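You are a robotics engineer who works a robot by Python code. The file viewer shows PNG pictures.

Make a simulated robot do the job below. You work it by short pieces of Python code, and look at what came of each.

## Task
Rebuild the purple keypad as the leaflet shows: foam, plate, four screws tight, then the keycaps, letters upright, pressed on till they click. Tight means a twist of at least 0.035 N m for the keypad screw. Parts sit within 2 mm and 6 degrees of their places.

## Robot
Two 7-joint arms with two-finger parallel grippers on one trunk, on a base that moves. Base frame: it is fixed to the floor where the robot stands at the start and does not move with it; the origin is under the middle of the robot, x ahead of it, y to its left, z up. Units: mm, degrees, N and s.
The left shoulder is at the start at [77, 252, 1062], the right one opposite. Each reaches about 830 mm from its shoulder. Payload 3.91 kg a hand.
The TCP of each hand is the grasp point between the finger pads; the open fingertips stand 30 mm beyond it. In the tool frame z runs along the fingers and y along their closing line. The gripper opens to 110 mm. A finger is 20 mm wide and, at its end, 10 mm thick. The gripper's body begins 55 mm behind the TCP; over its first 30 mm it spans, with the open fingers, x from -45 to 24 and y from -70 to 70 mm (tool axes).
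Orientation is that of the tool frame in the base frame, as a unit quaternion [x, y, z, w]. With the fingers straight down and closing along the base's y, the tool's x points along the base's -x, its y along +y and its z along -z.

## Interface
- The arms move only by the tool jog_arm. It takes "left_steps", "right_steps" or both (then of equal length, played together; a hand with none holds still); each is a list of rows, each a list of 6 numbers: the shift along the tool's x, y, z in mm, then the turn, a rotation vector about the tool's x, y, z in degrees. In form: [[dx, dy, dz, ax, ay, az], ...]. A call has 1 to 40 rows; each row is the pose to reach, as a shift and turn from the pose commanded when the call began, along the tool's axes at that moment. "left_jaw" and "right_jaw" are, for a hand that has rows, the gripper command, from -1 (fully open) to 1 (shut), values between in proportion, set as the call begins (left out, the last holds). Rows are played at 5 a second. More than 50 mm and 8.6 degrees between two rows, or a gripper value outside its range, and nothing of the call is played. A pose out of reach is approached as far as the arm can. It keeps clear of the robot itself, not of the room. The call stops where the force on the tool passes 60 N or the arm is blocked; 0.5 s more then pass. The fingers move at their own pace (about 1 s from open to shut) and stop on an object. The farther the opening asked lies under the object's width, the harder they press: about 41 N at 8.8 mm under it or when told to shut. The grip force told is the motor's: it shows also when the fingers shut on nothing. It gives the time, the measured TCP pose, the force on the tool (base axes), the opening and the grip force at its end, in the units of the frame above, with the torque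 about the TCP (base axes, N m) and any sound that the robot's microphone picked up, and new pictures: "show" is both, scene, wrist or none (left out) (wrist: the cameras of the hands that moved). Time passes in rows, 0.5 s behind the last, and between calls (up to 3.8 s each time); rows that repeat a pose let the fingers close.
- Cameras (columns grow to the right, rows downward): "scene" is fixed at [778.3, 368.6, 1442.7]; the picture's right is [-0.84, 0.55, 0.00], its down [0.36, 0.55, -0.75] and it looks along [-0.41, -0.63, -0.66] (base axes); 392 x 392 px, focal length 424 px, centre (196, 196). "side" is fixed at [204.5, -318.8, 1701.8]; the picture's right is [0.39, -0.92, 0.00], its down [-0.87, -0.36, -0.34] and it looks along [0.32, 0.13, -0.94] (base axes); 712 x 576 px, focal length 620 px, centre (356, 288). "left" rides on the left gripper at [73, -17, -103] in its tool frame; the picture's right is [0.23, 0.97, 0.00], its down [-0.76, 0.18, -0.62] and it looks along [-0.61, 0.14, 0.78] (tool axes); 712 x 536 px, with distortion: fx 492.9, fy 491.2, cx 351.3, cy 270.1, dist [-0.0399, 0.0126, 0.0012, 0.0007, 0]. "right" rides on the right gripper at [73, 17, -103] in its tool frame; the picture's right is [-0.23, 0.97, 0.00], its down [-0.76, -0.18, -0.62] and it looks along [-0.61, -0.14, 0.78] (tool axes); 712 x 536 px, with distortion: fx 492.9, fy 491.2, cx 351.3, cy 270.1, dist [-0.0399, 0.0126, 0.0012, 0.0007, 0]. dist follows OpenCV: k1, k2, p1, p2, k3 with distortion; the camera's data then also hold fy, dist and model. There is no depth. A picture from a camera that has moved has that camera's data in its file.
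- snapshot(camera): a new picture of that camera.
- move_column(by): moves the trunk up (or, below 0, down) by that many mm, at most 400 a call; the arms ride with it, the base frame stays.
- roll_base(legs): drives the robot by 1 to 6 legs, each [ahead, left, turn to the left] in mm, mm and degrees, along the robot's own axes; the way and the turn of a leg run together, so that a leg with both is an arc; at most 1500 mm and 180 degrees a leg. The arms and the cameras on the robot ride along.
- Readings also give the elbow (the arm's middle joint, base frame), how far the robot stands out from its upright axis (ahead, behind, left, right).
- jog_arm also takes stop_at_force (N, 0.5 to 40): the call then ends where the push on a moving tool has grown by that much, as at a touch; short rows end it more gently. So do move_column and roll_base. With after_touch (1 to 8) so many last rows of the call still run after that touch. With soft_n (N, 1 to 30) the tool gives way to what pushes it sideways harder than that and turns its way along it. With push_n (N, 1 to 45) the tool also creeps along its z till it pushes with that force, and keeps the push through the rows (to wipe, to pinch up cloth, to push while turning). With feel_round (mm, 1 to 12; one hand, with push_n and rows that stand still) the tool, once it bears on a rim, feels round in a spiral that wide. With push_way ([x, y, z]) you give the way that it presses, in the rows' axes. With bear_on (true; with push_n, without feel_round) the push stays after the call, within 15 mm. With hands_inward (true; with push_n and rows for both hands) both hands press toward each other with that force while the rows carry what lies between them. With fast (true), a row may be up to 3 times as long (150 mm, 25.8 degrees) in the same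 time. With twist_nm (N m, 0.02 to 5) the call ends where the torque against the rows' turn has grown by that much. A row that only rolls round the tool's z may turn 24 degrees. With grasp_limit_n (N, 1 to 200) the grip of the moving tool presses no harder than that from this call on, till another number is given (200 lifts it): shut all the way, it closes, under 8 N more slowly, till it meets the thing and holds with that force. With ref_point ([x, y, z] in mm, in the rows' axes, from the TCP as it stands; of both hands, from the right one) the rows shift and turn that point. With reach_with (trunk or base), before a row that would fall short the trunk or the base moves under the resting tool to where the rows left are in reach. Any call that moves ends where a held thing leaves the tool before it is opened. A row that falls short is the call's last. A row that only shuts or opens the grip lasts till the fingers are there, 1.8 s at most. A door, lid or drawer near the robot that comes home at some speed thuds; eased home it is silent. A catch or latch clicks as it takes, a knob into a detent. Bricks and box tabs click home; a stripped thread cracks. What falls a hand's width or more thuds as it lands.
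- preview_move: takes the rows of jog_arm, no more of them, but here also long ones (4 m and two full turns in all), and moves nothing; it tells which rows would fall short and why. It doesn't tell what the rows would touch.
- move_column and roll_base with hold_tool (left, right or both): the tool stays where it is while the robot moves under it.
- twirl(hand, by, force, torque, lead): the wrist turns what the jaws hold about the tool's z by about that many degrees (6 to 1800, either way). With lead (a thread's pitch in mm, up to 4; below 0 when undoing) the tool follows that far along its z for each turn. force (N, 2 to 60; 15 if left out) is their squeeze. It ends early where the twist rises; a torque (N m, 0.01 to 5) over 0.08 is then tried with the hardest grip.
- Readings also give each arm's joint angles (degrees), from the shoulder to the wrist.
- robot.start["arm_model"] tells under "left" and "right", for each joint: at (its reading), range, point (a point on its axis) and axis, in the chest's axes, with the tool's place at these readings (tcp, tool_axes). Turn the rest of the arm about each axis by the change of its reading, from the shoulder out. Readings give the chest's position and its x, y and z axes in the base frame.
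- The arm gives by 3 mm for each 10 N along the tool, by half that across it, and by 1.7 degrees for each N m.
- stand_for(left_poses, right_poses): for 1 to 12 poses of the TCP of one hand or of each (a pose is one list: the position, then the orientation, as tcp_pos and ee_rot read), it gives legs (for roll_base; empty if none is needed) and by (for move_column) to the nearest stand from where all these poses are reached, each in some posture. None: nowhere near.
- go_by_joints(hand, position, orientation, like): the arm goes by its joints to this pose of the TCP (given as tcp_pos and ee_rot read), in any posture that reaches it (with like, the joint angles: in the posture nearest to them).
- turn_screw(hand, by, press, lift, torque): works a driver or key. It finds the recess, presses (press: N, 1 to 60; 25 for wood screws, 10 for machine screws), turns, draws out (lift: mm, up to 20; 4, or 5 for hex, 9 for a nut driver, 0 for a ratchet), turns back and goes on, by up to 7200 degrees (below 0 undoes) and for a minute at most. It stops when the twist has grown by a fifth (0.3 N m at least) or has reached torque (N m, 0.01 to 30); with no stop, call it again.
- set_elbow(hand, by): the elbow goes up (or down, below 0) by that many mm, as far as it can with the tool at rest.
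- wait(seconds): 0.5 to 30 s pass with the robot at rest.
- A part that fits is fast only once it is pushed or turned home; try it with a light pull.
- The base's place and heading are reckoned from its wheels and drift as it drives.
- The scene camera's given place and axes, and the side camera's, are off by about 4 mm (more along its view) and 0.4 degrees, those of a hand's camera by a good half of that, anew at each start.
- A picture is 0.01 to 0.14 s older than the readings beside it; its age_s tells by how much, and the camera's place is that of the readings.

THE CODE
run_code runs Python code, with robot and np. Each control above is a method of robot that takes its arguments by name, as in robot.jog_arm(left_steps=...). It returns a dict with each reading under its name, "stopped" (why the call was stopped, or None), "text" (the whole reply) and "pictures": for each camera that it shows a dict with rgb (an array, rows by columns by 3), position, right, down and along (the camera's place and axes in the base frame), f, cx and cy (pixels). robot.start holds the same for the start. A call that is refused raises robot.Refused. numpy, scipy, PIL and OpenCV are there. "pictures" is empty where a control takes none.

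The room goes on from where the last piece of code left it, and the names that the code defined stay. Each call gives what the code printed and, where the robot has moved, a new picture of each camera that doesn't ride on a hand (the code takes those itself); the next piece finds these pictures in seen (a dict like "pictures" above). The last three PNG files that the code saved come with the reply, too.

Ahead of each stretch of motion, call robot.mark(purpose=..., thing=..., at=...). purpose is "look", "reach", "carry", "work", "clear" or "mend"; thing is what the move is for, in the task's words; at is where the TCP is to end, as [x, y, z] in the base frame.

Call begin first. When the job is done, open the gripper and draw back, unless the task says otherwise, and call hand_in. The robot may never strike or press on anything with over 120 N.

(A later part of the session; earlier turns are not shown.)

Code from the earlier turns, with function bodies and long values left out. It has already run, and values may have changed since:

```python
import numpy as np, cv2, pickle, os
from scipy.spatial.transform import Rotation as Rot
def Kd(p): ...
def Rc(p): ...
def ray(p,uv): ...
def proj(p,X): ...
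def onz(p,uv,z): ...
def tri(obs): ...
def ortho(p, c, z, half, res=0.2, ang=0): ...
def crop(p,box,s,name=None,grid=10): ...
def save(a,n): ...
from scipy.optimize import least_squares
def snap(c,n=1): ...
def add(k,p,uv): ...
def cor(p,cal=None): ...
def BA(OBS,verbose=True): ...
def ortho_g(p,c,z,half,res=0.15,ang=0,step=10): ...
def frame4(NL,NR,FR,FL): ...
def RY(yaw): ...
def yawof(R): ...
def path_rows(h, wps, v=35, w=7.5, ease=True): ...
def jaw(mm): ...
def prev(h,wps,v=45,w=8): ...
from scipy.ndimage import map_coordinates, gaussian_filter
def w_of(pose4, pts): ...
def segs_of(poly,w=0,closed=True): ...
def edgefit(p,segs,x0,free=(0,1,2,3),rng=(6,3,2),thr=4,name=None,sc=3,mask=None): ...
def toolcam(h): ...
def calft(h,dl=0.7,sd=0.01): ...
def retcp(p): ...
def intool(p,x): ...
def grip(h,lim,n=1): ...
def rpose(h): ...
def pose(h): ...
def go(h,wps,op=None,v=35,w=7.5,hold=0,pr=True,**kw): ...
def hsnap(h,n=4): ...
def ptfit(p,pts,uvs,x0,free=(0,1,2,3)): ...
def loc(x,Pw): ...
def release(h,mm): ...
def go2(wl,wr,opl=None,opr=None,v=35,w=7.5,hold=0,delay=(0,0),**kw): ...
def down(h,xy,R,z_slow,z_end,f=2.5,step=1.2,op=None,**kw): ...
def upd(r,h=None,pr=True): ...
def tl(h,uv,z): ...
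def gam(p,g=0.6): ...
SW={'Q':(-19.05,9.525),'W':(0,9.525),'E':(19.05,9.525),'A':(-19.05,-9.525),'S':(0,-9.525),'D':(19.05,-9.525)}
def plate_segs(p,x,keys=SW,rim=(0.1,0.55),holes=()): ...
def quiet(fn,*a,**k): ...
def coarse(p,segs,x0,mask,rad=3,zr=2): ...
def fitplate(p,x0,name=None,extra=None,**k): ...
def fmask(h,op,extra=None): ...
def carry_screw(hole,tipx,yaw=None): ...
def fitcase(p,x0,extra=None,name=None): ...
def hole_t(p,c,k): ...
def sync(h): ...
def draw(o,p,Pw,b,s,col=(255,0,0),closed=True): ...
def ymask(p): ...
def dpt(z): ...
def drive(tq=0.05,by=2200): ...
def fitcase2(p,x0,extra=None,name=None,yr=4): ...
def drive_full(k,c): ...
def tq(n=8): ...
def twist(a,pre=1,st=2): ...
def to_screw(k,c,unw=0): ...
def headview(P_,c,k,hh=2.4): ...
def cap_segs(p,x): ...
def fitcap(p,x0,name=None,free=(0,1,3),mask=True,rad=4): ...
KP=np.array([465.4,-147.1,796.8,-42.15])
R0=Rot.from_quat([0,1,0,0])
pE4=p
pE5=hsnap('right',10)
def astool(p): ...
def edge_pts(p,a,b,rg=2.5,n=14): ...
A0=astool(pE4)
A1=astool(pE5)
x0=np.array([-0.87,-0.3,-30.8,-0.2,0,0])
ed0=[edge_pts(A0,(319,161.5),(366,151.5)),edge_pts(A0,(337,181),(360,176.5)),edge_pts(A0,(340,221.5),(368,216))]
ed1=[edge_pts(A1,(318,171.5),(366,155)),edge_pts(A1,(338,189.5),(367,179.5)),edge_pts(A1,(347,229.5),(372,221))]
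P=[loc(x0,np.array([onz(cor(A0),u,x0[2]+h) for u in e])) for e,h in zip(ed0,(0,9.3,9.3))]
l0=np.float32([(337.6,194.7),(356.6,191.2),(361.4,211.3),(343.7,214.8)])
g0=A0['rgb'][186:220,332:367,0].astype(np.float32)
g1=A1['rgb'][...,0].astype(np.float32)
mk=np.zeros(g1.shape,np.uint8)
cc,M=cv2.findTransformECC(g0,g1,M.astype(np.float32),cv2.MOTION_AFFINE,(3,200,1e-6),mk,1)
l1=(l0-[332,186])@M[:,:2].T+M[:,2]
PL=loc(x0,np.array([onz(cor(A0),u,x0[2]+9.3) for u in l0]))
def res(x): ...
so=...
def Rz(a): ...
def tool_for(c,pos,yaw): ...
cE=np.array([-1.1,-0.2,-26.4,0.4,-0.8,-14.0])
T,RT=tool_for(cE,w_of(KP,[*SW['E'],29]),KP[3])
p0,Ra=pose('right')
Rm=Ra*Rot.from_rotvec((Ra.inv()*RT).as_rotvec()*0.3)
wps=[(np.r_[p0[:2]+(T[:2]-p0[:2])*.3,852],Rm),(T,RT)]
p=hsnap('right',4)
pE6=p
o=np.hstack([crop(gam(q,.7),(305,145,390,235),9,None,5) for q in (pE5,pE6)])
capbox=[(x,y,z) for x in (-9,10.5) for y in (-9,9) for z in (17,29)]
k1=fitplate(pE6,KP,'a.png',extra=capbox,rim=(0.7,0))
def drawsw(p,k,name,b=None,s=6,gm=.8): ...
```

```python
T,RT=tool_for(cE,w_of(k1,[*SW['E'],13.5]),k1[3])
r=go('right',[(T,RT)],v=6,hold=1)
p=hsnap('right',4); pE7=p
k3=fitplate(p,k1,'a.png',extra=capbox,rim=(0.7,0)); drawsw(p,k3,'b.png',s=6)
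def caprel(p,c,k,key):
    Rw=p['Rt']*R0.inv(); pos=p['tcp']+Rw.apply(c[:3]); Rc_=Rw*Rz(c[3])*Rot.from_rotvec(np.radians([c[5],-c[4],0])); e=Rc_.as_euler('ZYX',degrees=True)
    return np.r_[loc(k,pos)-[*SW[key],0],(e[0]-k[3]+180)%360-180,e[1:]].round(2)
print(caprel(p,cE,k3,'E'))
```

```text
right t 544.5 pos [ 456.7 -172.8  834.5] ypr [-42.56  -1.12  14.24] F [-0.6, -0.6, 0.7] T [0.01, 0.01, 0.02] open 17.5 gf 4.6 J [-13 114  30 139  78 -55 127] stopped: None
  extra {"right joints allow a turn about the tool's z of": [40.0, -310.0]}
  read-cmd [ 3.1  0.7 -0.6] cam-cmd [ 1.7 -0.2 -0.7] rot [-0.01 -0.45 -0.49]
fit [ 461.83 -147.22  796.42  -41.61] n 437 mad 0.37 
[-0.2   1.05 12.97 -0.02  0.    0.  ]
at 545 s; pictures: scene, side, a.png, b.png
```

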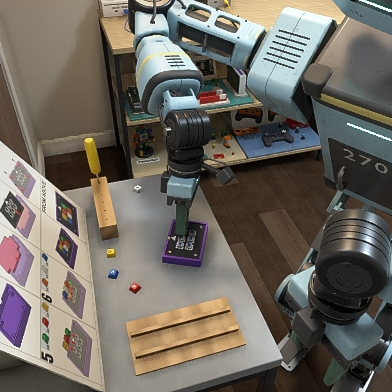

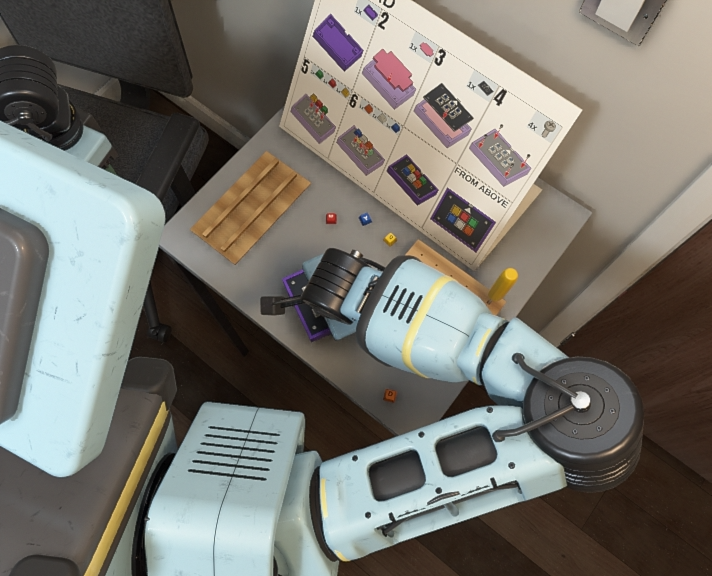

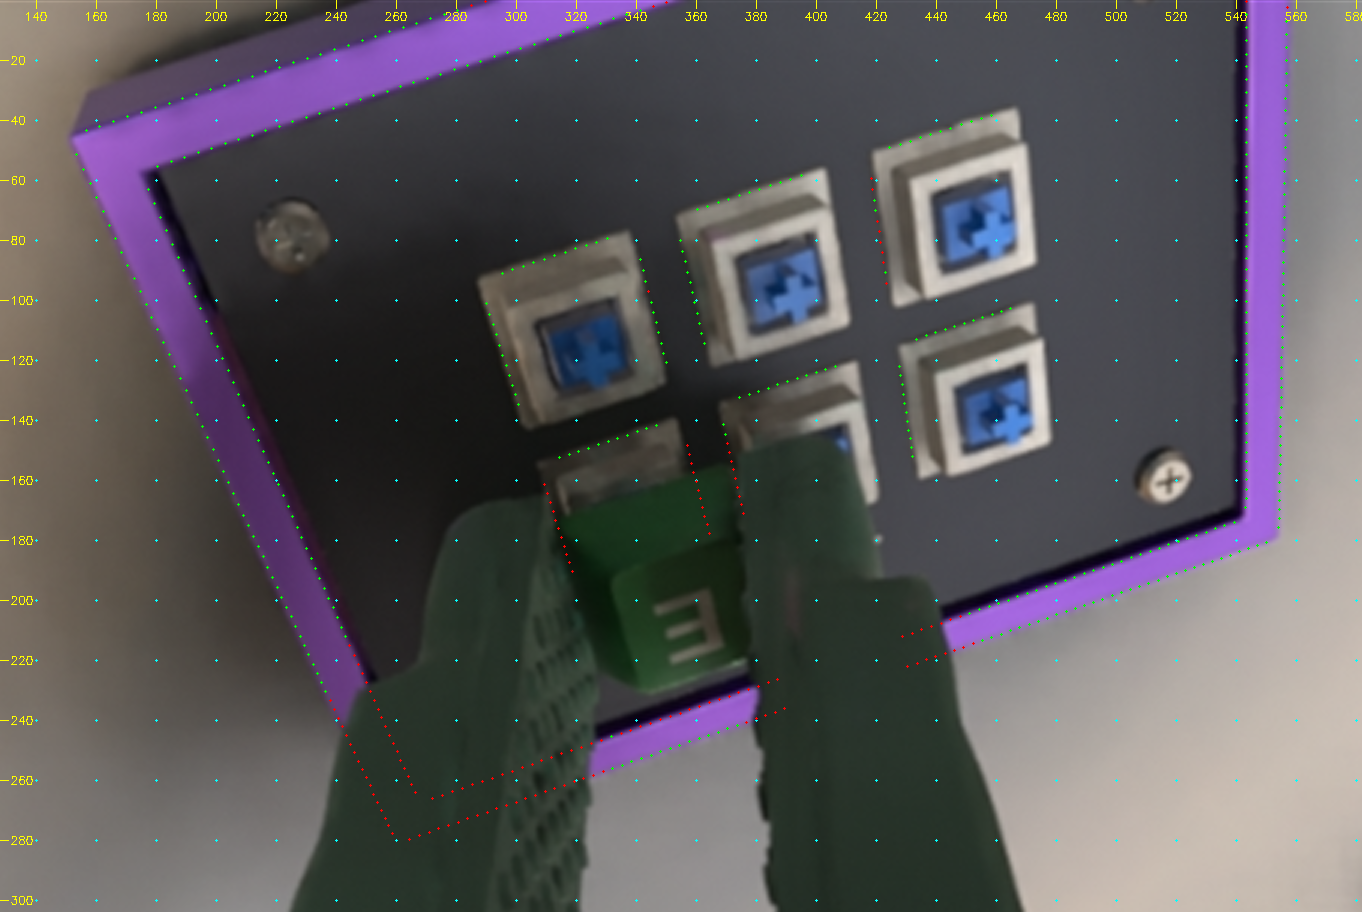

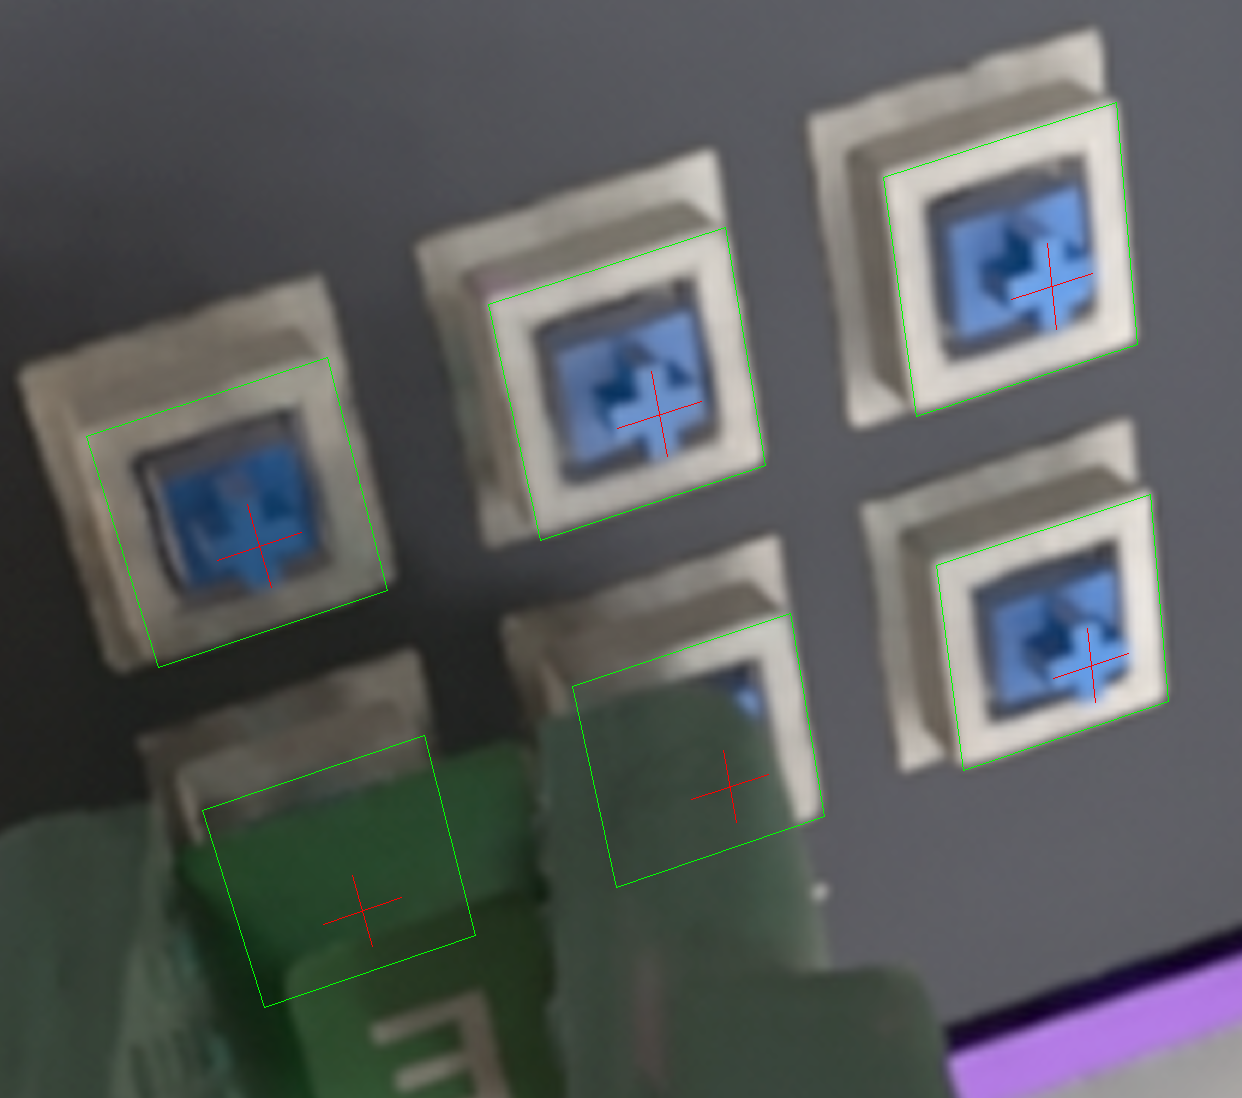

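```python
T,RT=tool_for(cE,w_of(k3,[SW['E'][0],SW['E'][1]-0.2,11.3]),k1[3])
r=go('right',[(T,RT)],v=6,hold=1)
p=hsnap('right',4); k4=fitplate(p,k3,None,extra=capbox,rim=(0.7,0)); rel=caprel(p,cE,k4,'E'); print(rel)
if np.hypot(*rel[:2])<0.7:
    T,RT=tool_for(cE,w_of(k4,[*SW['E'],rel[2]]),k1[3])
    r=down('right',T,RT,T[2]-0.6,T[2]-4.3,f=1.5,step=0.6)
    p=hsnap('right',4); pE8=p; k5=fitplate(p,k4,'a.png',extra=capbox,rim=(0.7,0)); print(caprel(p,cE,k5,'E'))
    o=np.hstack([crop(gam(q,.6),(305,135,390,235),9,None,5) for q in (pE7,pE8)]); save(o,'b.png')
```

```text
right t 545.0 pos [ 455.9 -173.1  833.7] ypr [-42.66  -1.06  14.34] F [-1.2, 0.2, -0.6] T [0.02, 0.01, -0.04] open 17.5 gf 5.4 J [-13 114  30 139  77 -55 128] stopped: None
  extra {"right joints allow a turn about the tool's z of": [40.0, -310.0]}
  read-cmd [ 3.3 -0.3  0.3] cam-cmd [ 1.   0.1 -1.4] rot [-0.03 -0.39 -0.58]
fit [ 462.6  -147.16  797.1   -41.51] n 443 mad 0.37 
[ 0.58 -0.78 10.62 -0.13  0.    0.  ]
at 545 s; pictures: scene, side
```

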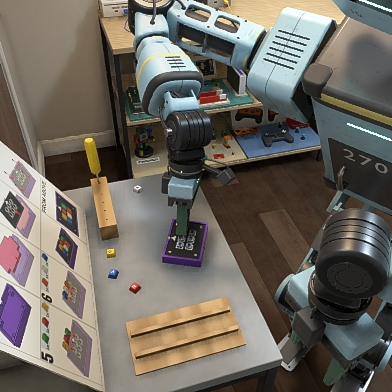

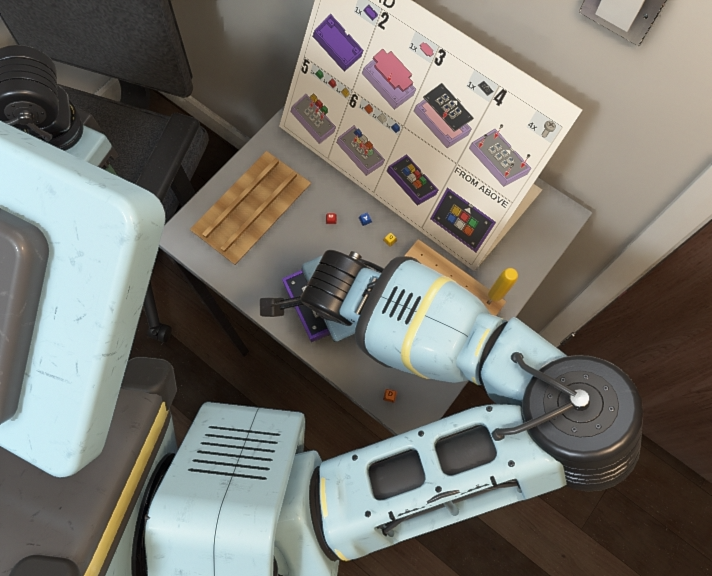

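```python
T,RT=tool_for(cE,w_of(k4,[SW['E'][0]+.15,SW['E'][1]-.25,rel[2]]),k1[3])
r=down('right',T,RT,T[2]-0.3,T[2]-4.0,f=1.5,step=0.6)
p=hsnap('right',4); pE8=p; k5=fitplate(p,k4,'a.png',extra=capbox,rim=(0.7,0)); print(caprel(p,cE,k5,'E'))
o=np.hstack([crop(gam(q,.6),(305,135,390,235),9,None,5) for q in (pE7,pE8)]); save(o,'b.png')
```

```text
right t 546.2 pos [ 456.  -173.4  833.4] ypr [-42.66  -1.06  14.34] F [-0.1, 0.5, 1.1] T [0.05, 0.01, 0.0] open 17.5 gf 4.4 J [-13 114  30 139  77 -55 128] stopped: stopped in row 4 (right hand): the force on the tool changed by as much as was asked; the commanded pose now lies on the row's line, as far along as the tool got
  extra {"right joints allow a turn about the tool's z of": [40.0, -310.0]}
  rows z [833.1 832.5 831.9 831.3 830.7 830.1 829.5]
  read-cmd [ 2.7 -0.6  0. ] cam-cmd [ 0.5 -0.2 -1.6] rot [ 0.   -0.41 -0.53]
fit [ 463.33 -147.04  797.49  -41.54] n 448 mad 0.38 
[ 0.72 -0.71 10.24 -0.1   0.    0.  ]
at 546 s; pictures: scene, side, a.png, b.png
```

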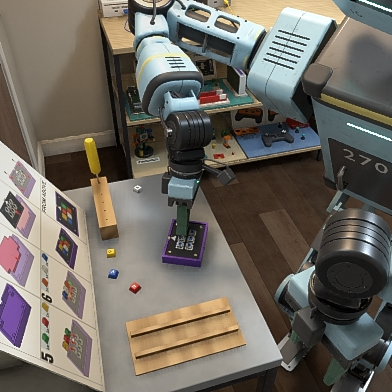

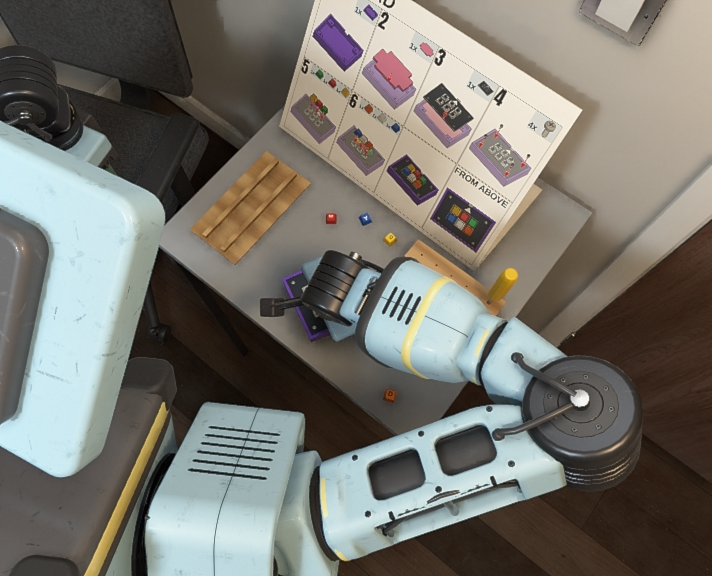

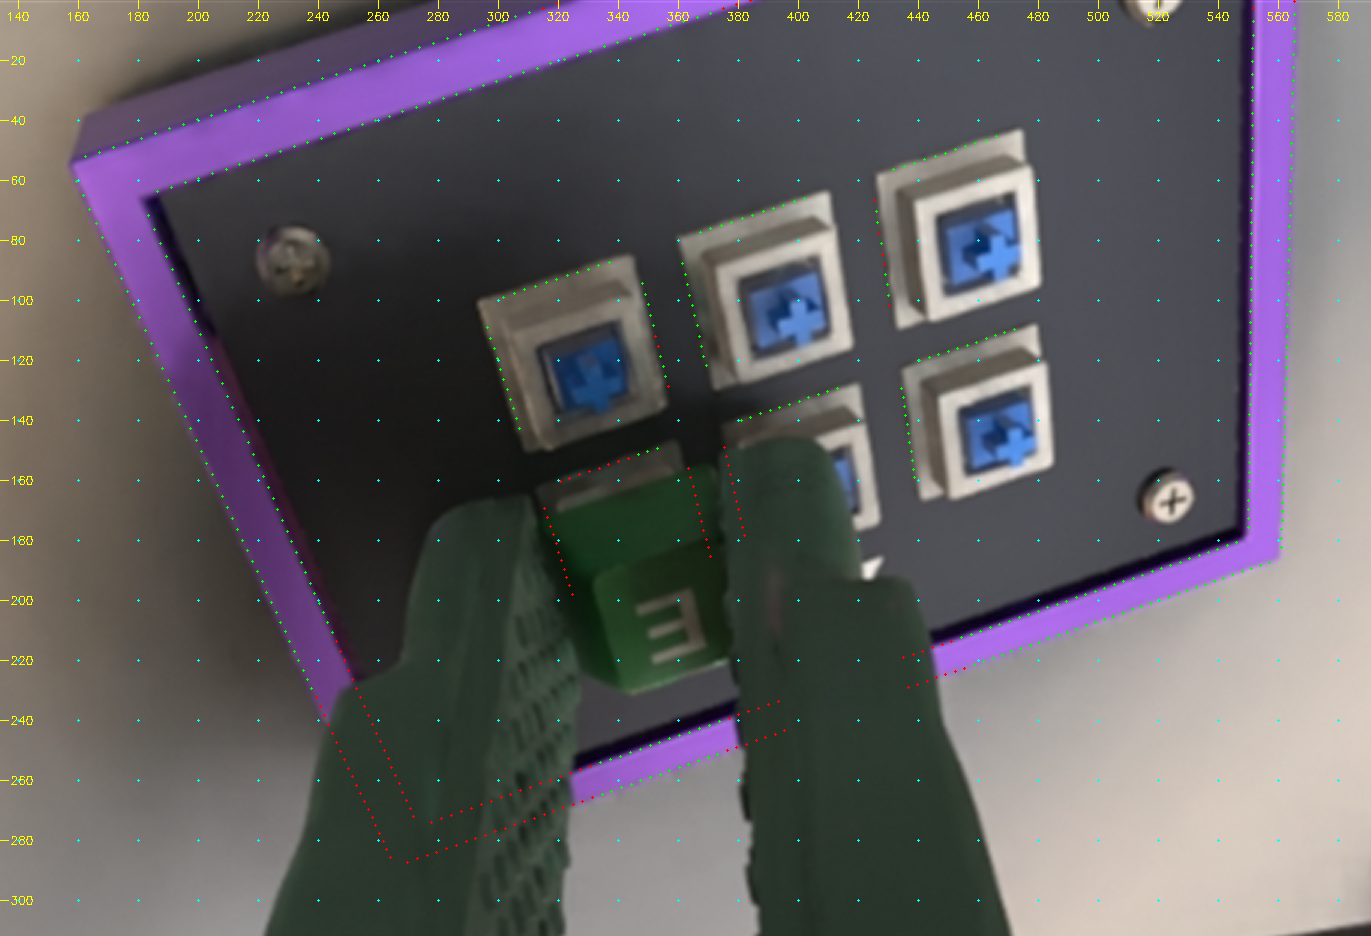

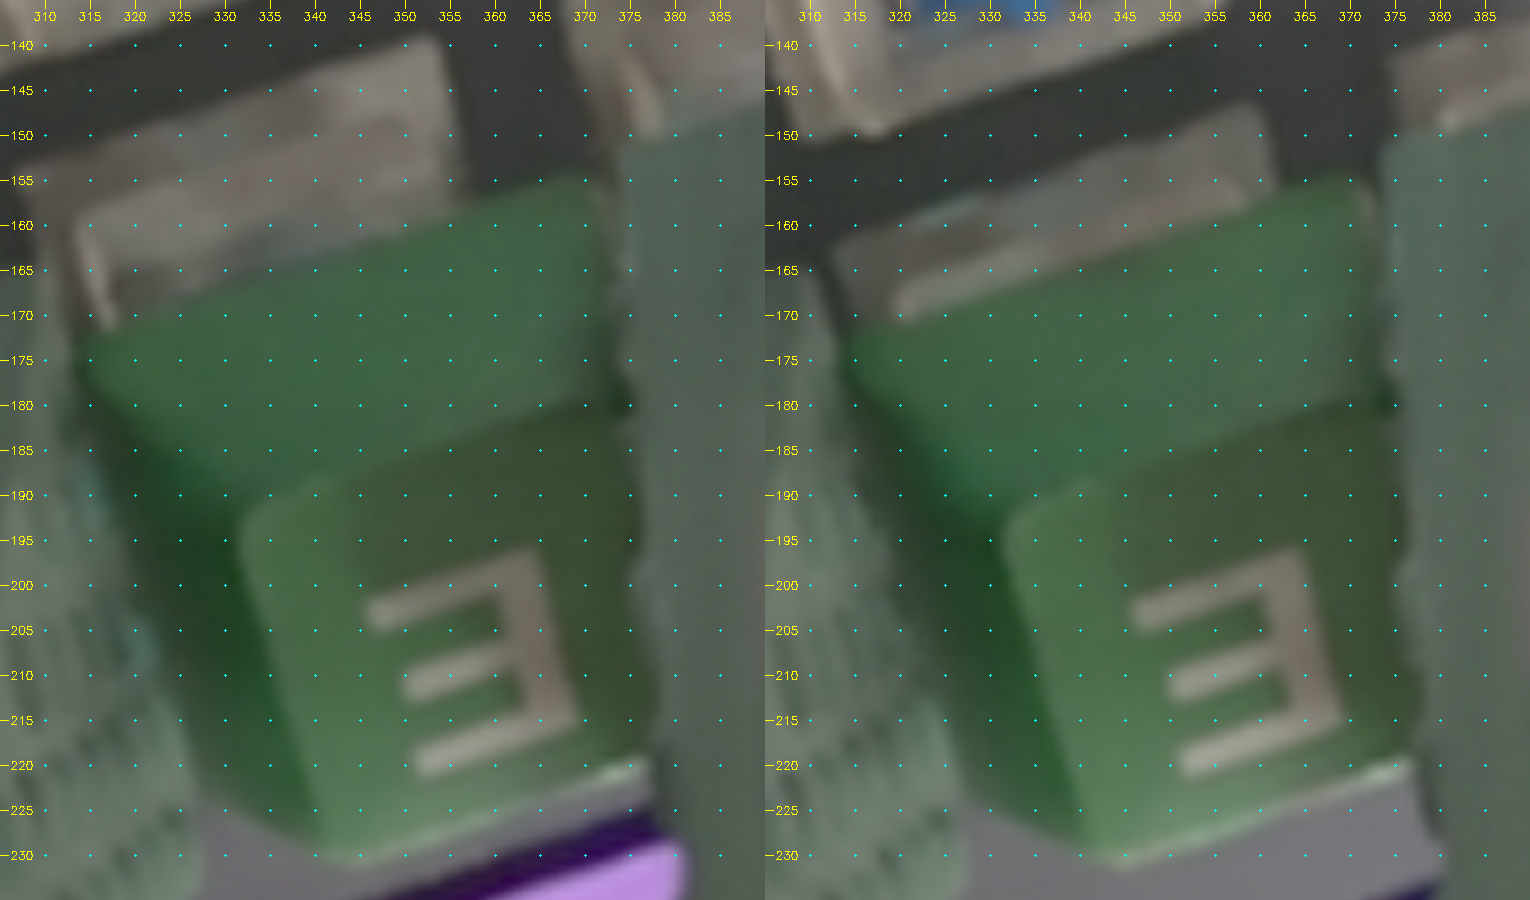

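```python
p0,Ra=pose('right')
d=w_of(k5,[-0.25,0.2,0.7])-k5[:3]
r=go('right',[(p0+d,Ra)],hold=1)
p=hsnap('right',4); pE9=p; k6=fitplate(p,k5,None,extra=capbox,rim=(0.7,0)); print(caprel(p,cE,k6,'E'))
```

```text
right t 546.7 pos [ 456.3 -173.6  833.6] ypr [-42.56  -1.08  14.35] F [-1.8, 0.9, 0.9] T [0.05, 0.01, 0.0] open 17.5 gf 4.8 J [-13 114  30 139  77 -55 128] stopped: None
  extra {"right joints allow a turn about the tool's z of": [40.0, -310.0]}
  read-cmd [ 2.7 -0.8 -0.5] cam-cmd [ 0.  -0.2 -1.7] rot [-0.1  -0.48 -0.5 ]
fit [ 463.48 -146.86  798.07  -41.62] n 440 mad 0.37 
[ 0.68 -0.47 10.35 -0.02  0.    0.  ]
at 547 s; pictures: scene, side
```

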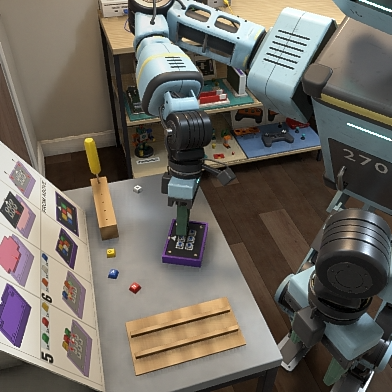

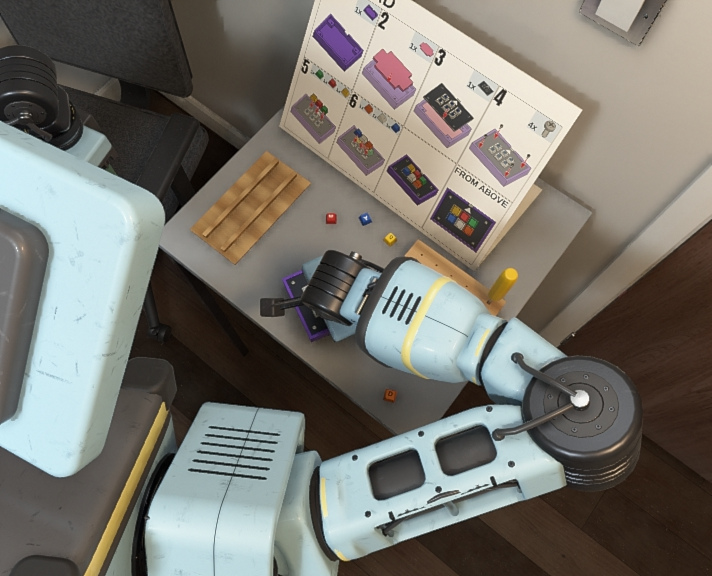

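```python
p0,Ra=pose('right')
r=go('right',[(p0+[0,0,0.9],Ra)],hold=2)
p=hsnap('right',4); pE9=p; k6=fitplate(p,k6,None,extra=capbox,rim=(0.7,0)); print(caprel(p,cE,k6,'E'))
o=np.hstack([crop(gam(q,.6),(305,135,390,235),9,None,5) for q in (pE8,pE9)]); save(o,'b.png')
```

```text
right t 547.4 pos [ 456.3 -172.9  834.4] ypr [-42.67  -1.1   14.24] F [0.0, 1.8, 0.0] T [0.05, 0.03, -0.02] open 17.5 gf 5.4 J [-13 114  30 139  77 -55 128] stopped: None
  extra {'left_mean force': [0.03, -0.33, -0.17], 'right_mean force': [-0.97, 1.07, -0.15], "right joints allow a turn about the tool's z of": [40.0, -310.0]}
  read-cmd [ 2.7 -0.1 -0.6] cam-cmd [ 1.4 -0.1 -1.7] rot [-0.03 -0.48 -0.52]
fit [ 463.06 -146.69  797.66  -41.56] n 447 mad 0.37 
[ 0.54 -0.06 11.66 -0.08  0.    0.  ]
at 547 s; pictures: scene, side, b.png
```

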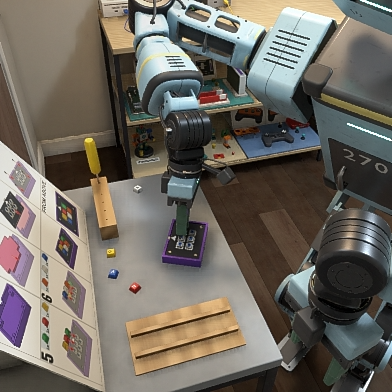

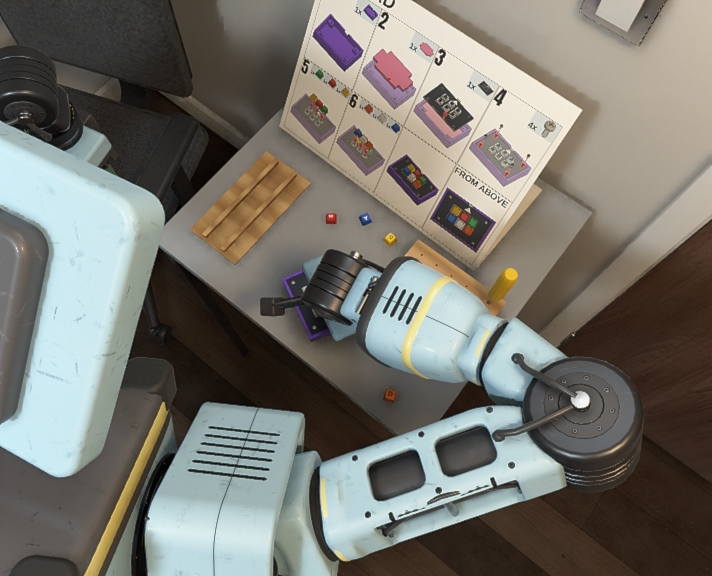

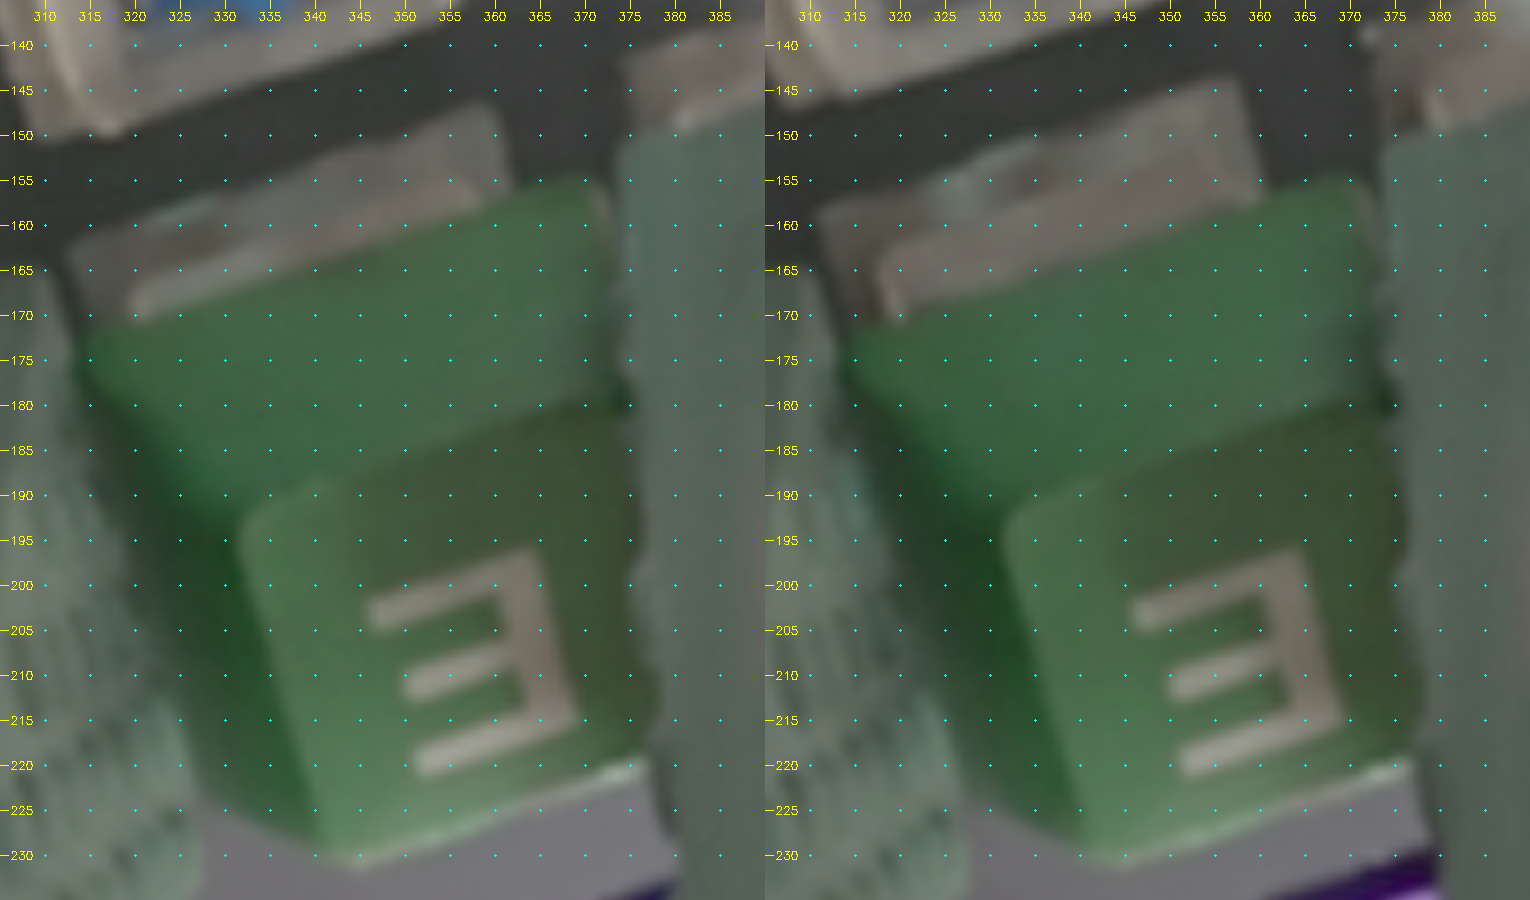

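```python
p0,Ra=pose('right')
d=w_of(k6,[-0.55,0.1,-1.0])-k6[:3]
r=go('right',[(p0+d,Ra)],hold=2)
p=hsnap('right',4); k6=fitplate(p,k6,None,extra=capbox,rim=(0.7,0)); rel=caprel(p,cE,k6,'E'); print(rel); pE9=p
if np.hypot(*rel[:2])<0.6:
    r=release('right',21.5)
    p=hsnap('right',4); pE10=p; k7=fitplate(p,k6,'a.png',extra=capbox,rim=(0.7,0))
    o=np.hstack([crop(gam(q,.6),(300,130,390,235),8,None,5) for q in (pE9,pE10)]); save(o,'b.png')
```

```text
right t 548.1 pos [ 456.5 -171.8  833.1] ypr [-42.55  -1.01  14.2 ] F [-1.6, 0.4, 0.6] T [0.01, 0.09, 0.04] open 17.4 gf 4.7 J [-13 114  30 139  77 -55 128] stopped: None
  extra {'left_mean force': [0.13, -0.35, -0.02], 'right_mean force': [-2.22, 0.25, 0.46], "right joints allow a turn about the tool's z of": [40.0, -310.0]}
  read-cmd [ 2.5  0.6 -0.9] cam-cmd [ 1.2  0.7 -0.7] rot [-0.09 -0.32 -0.48]
fit [ 463.01 -146.69  797.48  -41.59] n 448 mad 0.37 
[-0.05  0.09 10.84 -0.04  0.    0.  ]
right t 548.7 pos [ 456.9 -171.8  833.4] ypr [-42.55  -1.01  14.2 ] F [0.3, -0.8, 0.1] T [-0.01, -0.01, 0.02] open 21.2 gf 0.0 J [-13 114  30 139  77 -55 128] stopped: None
  extra {'left_mean force': [0.19, -0.02, -0.05], 'right_mean force': [-0.96, 0.1, 0.42], "right joints allow a turn about the tool's z of": [40.0, -310.0]}
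  read-cmd [ 2.9  0.6 -0.6] cam-cmd [ 1.7  0.6 -0.4] rot [-0.08 -0.33 -0.47]
fit [ 462.56 -146.71  797.32  -41.59] n 447 mad 0.37
at 549 s; pictures: scene, side, a.png, b.png
```

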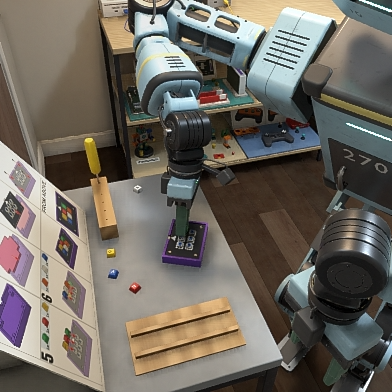

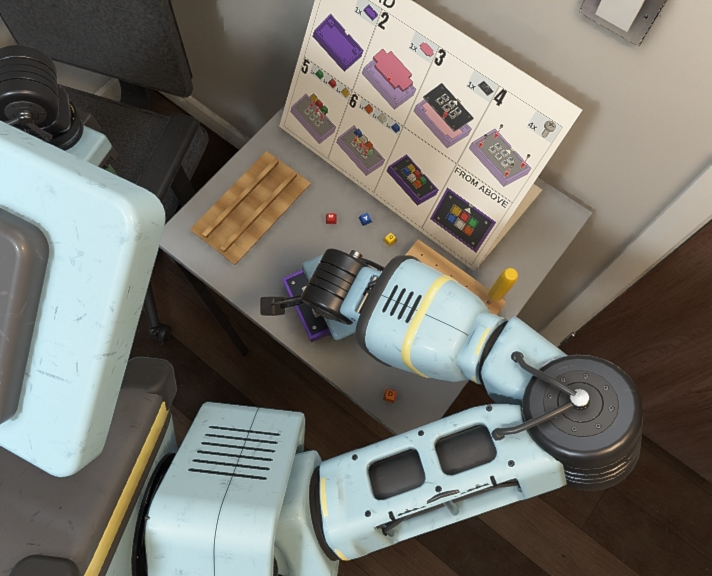

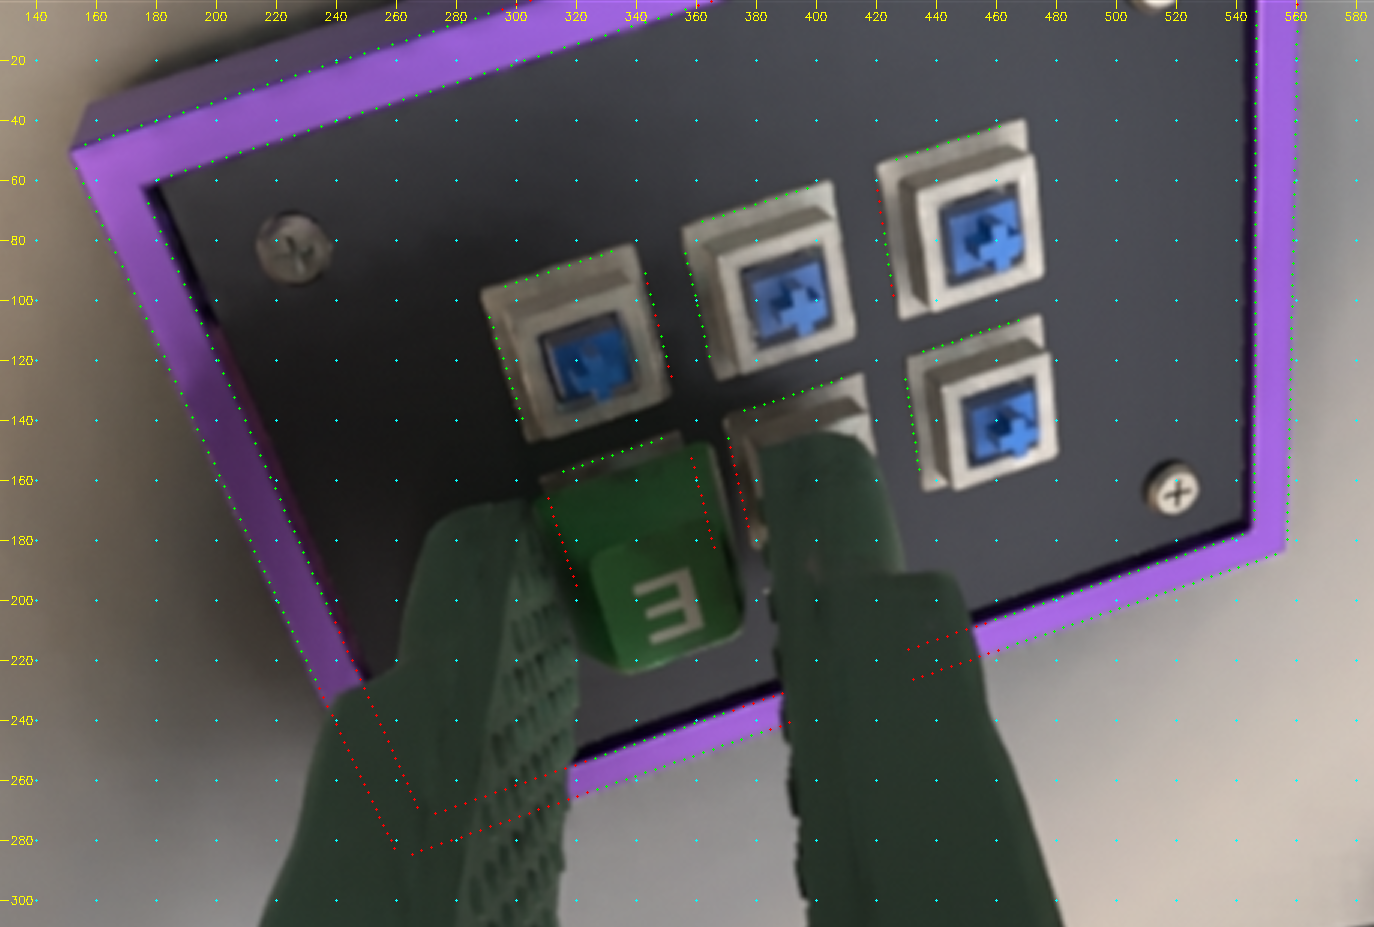

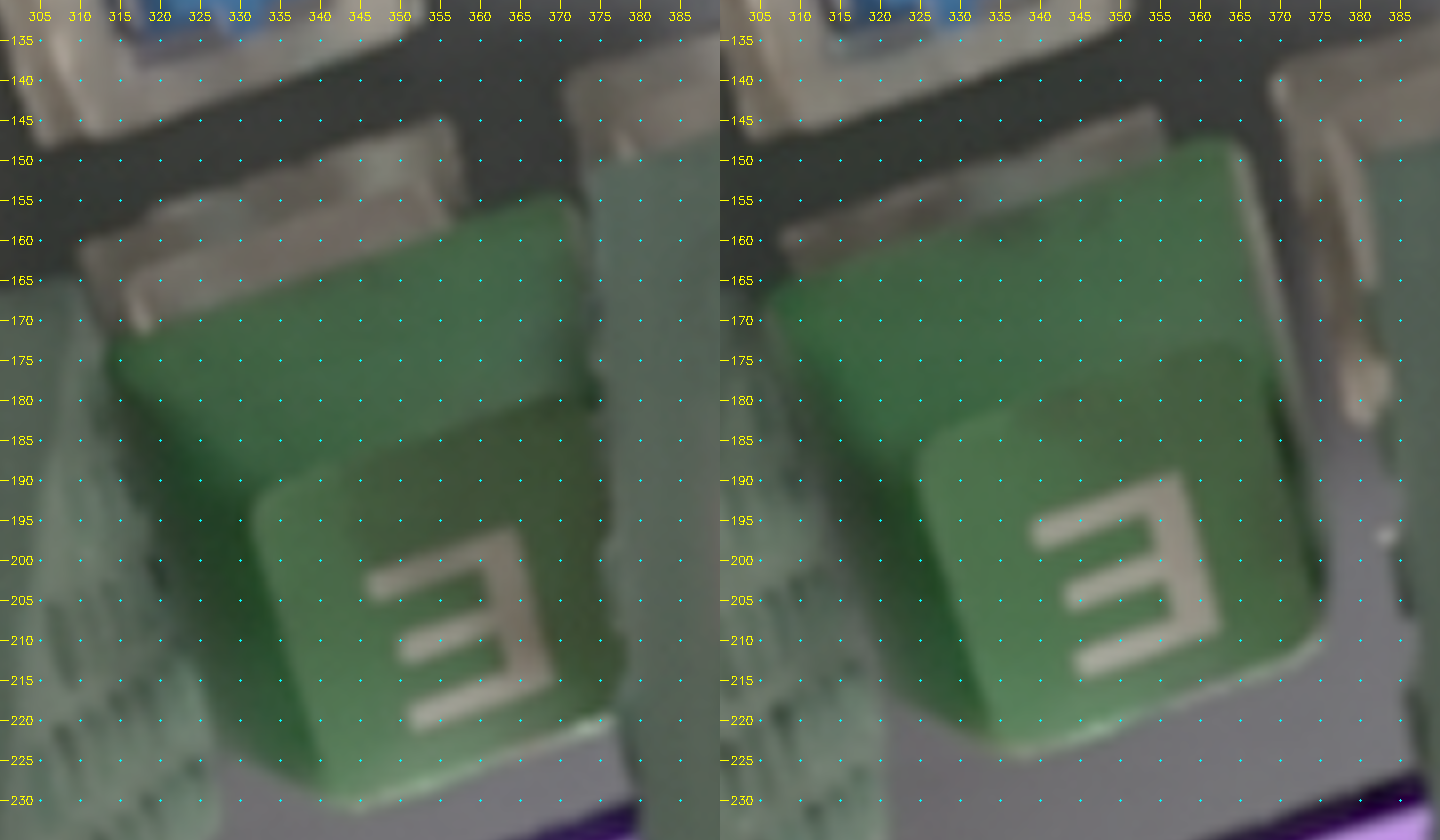

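```python
def letter_track(src,l0,dst,l1,ch=0):
    o=np.floor(l0.min(0)-5).astype(int); e=np.ceil(l0.max(0)+6).astype(int)
    M,_=cv2.estimateAffine2D(np.float32(l0-o),np.float32(l1)); g0=src['rgb'][o[1]:e[1],o[0]:e[0],ch].astype(np.float32); g1=dst['rgb'][...,ch].astype(np.float32)
    mk=np.zeros(g1.shape,np.uint8); cv2.fillConvexPoly(mk,((l1-l1.mean(0))*1.3+l1.mean(0)).round().astype(np.int32),1)
    cc,M=cv2.findTransformECC(g0,g1,M.astype(np.float32),cv2.MOTION_AFFINE,(3,200,1e-6),mk,1); return (l0-o)@M[:,:2].T+M[:,2],cc
l2,cc=letter_track(pE4,l0,pE10,l1+[-6.5,-6.5]); print(cc,l2)
for z in (5,6,6.5,7,8):
    q=loc(k7,np.array([onz(cor(pE10),u,k7[2]+z+9.3) for u in l2]))[:,:2]-SW['E']-PL[:,:2]; print(z,q.mean(0).round(2),(q-q.mean(0)).std().round(3))
```

```text
0.9893617683067695 [[338.60394388 195.07420601]
 [357.29559077 188.81478669]
 [362.36276697 209.3192495 ]
 [344.95397848 215.40243519]]
5 [0.45 1.32] 0.108
6 [0.55 0.73] 0.083
6.5 [0.61 0.43] 0.071
7 [0.66 0.13] 0.059
8 [ 0.77 -0.46] 0.036
at 549 s; pictures: none, as the robot has not moved
```

```python
p0,Ra=pose('right')
tp=w_of(k7,[*SW['E'],16.6+30.7]); robot.mark(purpose='work',thing='green keycap',at=[float(v) for v in tp])
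r=go('right',[(p0+Ra.apply([0,-0.9,-4]),Ra),(p0+Ra.apply([0,-0.9,-18]),Ra)],v=7)
r=go('right',[(tp+[0,0,3.5],k7[3])],op=2,hold=2)
p=hsnap('right',4); pE11=p
def capsbox(p,k,keys): return [p['Rt'].inv().apply(w_of(k,[SW[q][0]+a,SW[q][1]+b,z])-p['tcp']) for q in keys for z,h in ((6,9.3),(17,7)) for a in (-h,h) for b in (-h,h)]
k8=fitplate(p,k7,'a.png',extra=capsbox(p,k7,'E'),rim=(0.7,0)); print(loc(k8,p['tcp'])-[*SW['E'],30.7])
```

```text
right t 549.8 pos [ 454.2 -175.8  852.2] ypr [-42.55  -1.01  14.2 ] F [0.7, 0.2, -0.4] T [0.02, 0.03, -0.02] open 21.2 gf 0.1 J [ -9 112  30 140  81 -57 125] stopped: None
  extra {"right joints allow a turn about the tool's z of": [40.0, -300.0]}
right t 550.9 pos [ 461.1 -167.   848. ] ypr [-41.94  -0.02   0.25] F [-0.4, 1.1, -0.1] T [0.0, 0.01, 0.02] open 0.3 gf 30.6 J [-15 126  34 131  97 -61 121] stopped: None
  extra {'left_mean force': [-0.1, 0.11, -0.3], 'right_mean force': [-0.09, 0.27, 0.21], "right joints allow a turn about the tool's z of": [60.0, -290.0]}
  read-cmd [ 4.1  0.3 -0.1] cam-cmd [ 2.7  0.1 -0.6] rot [ 0.03 -0.32 -0.47]
fit [ 461.83 -148.36  797.62  -41.68] n 515 mad 0.25 
[-1.73360154 -0.51696197 19.79171787]
at 551 s; pictures: scene, side, a.png
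```

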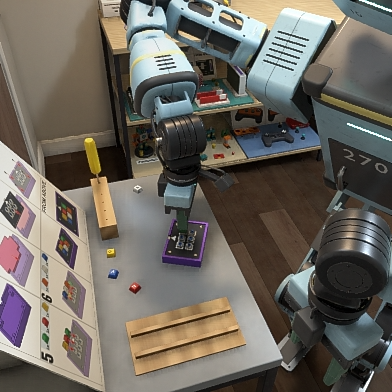

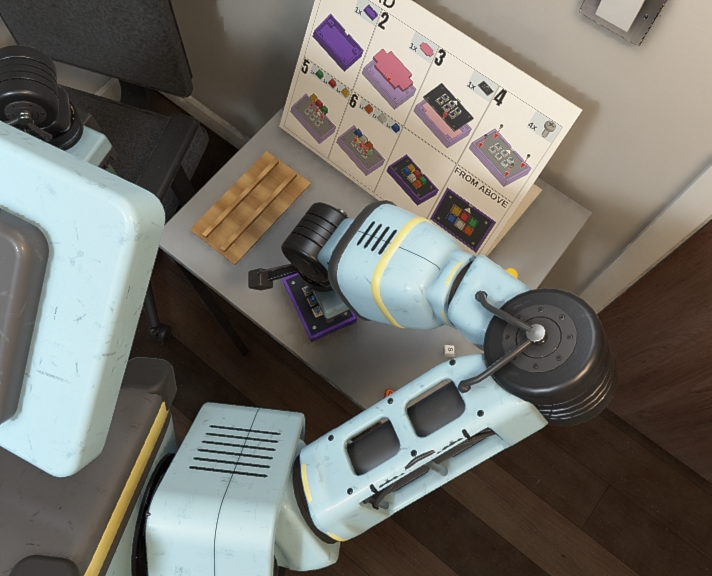

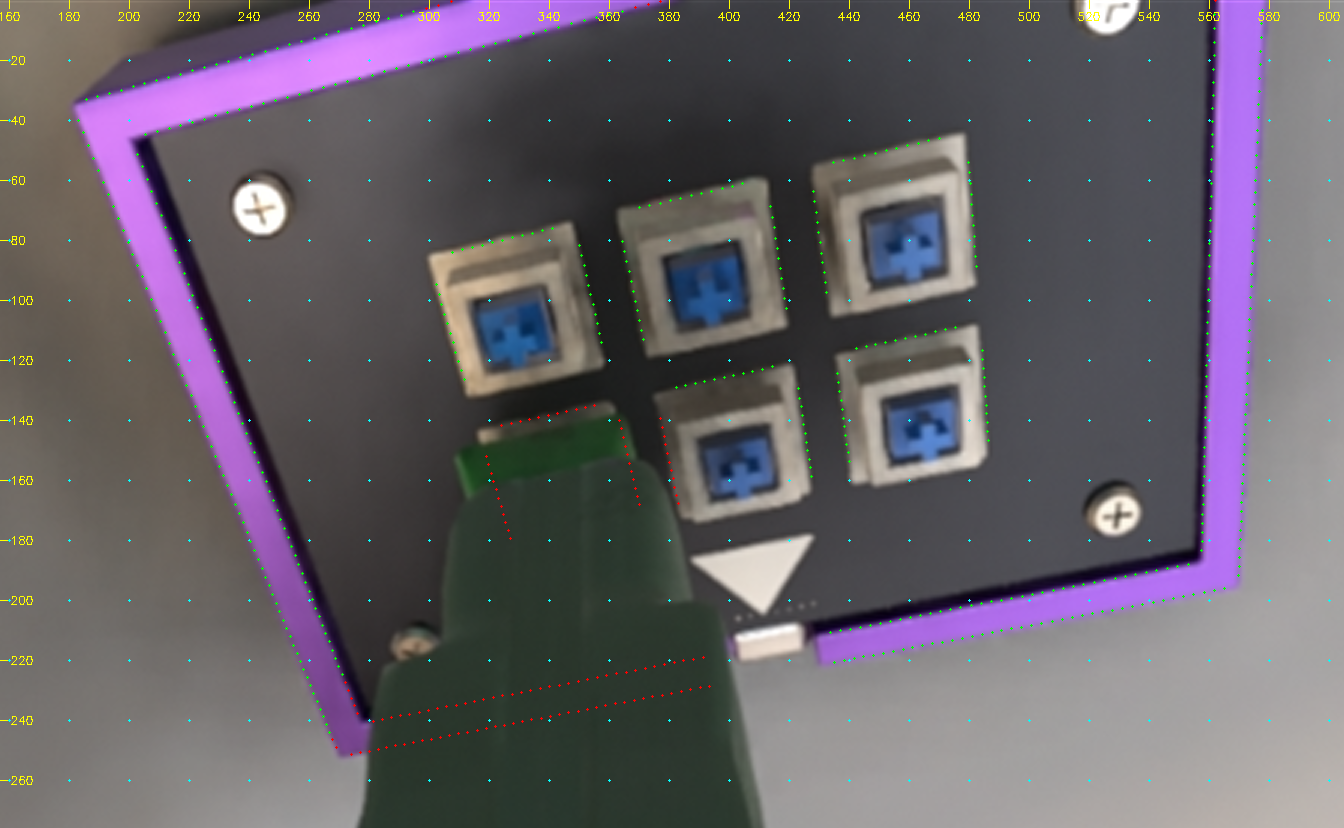

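```python
tp=w_of(k8,[*SW['E'],16.6+30.7])
r=down('right',tp,pose('right')[1],tp[2]+1.5,tp[2]-9,f=12,step=1.0)
print(r['text'][-400:])
p=hsnap('right',4); pE12=p
k9=fitplate(p,k8,'a.png',extra=capsbox(p,k8,'E'),rim=(0.7,0)); print(loc(k9,p['tcp'])-[*SW['E'],30.7])
```

```text
right t 553.3 pos [ 459.7 -167.6  840. ] ypr [-41.94  -0.35   0.38] F [-1.5, -1.9, 11.0] T [-0.07, 0.02, 0.02] open 0.3 gf 31.1 J [-16 126  33 131  95 -60 121] stopped: None
  extra {"right joints allow a turn about the tool's z of": [50.0, -290.0], 'heard': 'snap, click'}
  rows z [846.4 845.4 844.4 843.4 842.4 841.4 840.4 839.4 838.4 837.4 836.4]
.9, 95.3, -60.0, 121.3]
right_elbow: [377.9, -424.1, 1180.5]
right joints allow a turn about the tool's z of: [50.0, -290.0]
trunk travel left (down, up): [-323.0, 192.0]
robot x, y, heading: [-0.7, -0.5, 15.6]
stands out: [567.0, 312.0, 414.0, 591.0]
chest position: [56.9, 17.3, 1070.5]
chest axes: [[0.8127, 0.2306, -0.5351], [-0.2731, 0.962, -0.0002], [0.5147, 0.1463, 0.8448]]
heard: snap, click
  read-cmd [3.4 1.3 3.6] cam-cmd [2.  1.7 3.2] rot [-0.03 -0.56 -0.5 ]
fit [ 461.63 -148.11  792.81  -41.69] n 493 mad 0.28 
[ 0.05255661  0.32200255 12.91768714]
at 553 s; pictures: scene, side, a.png
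```

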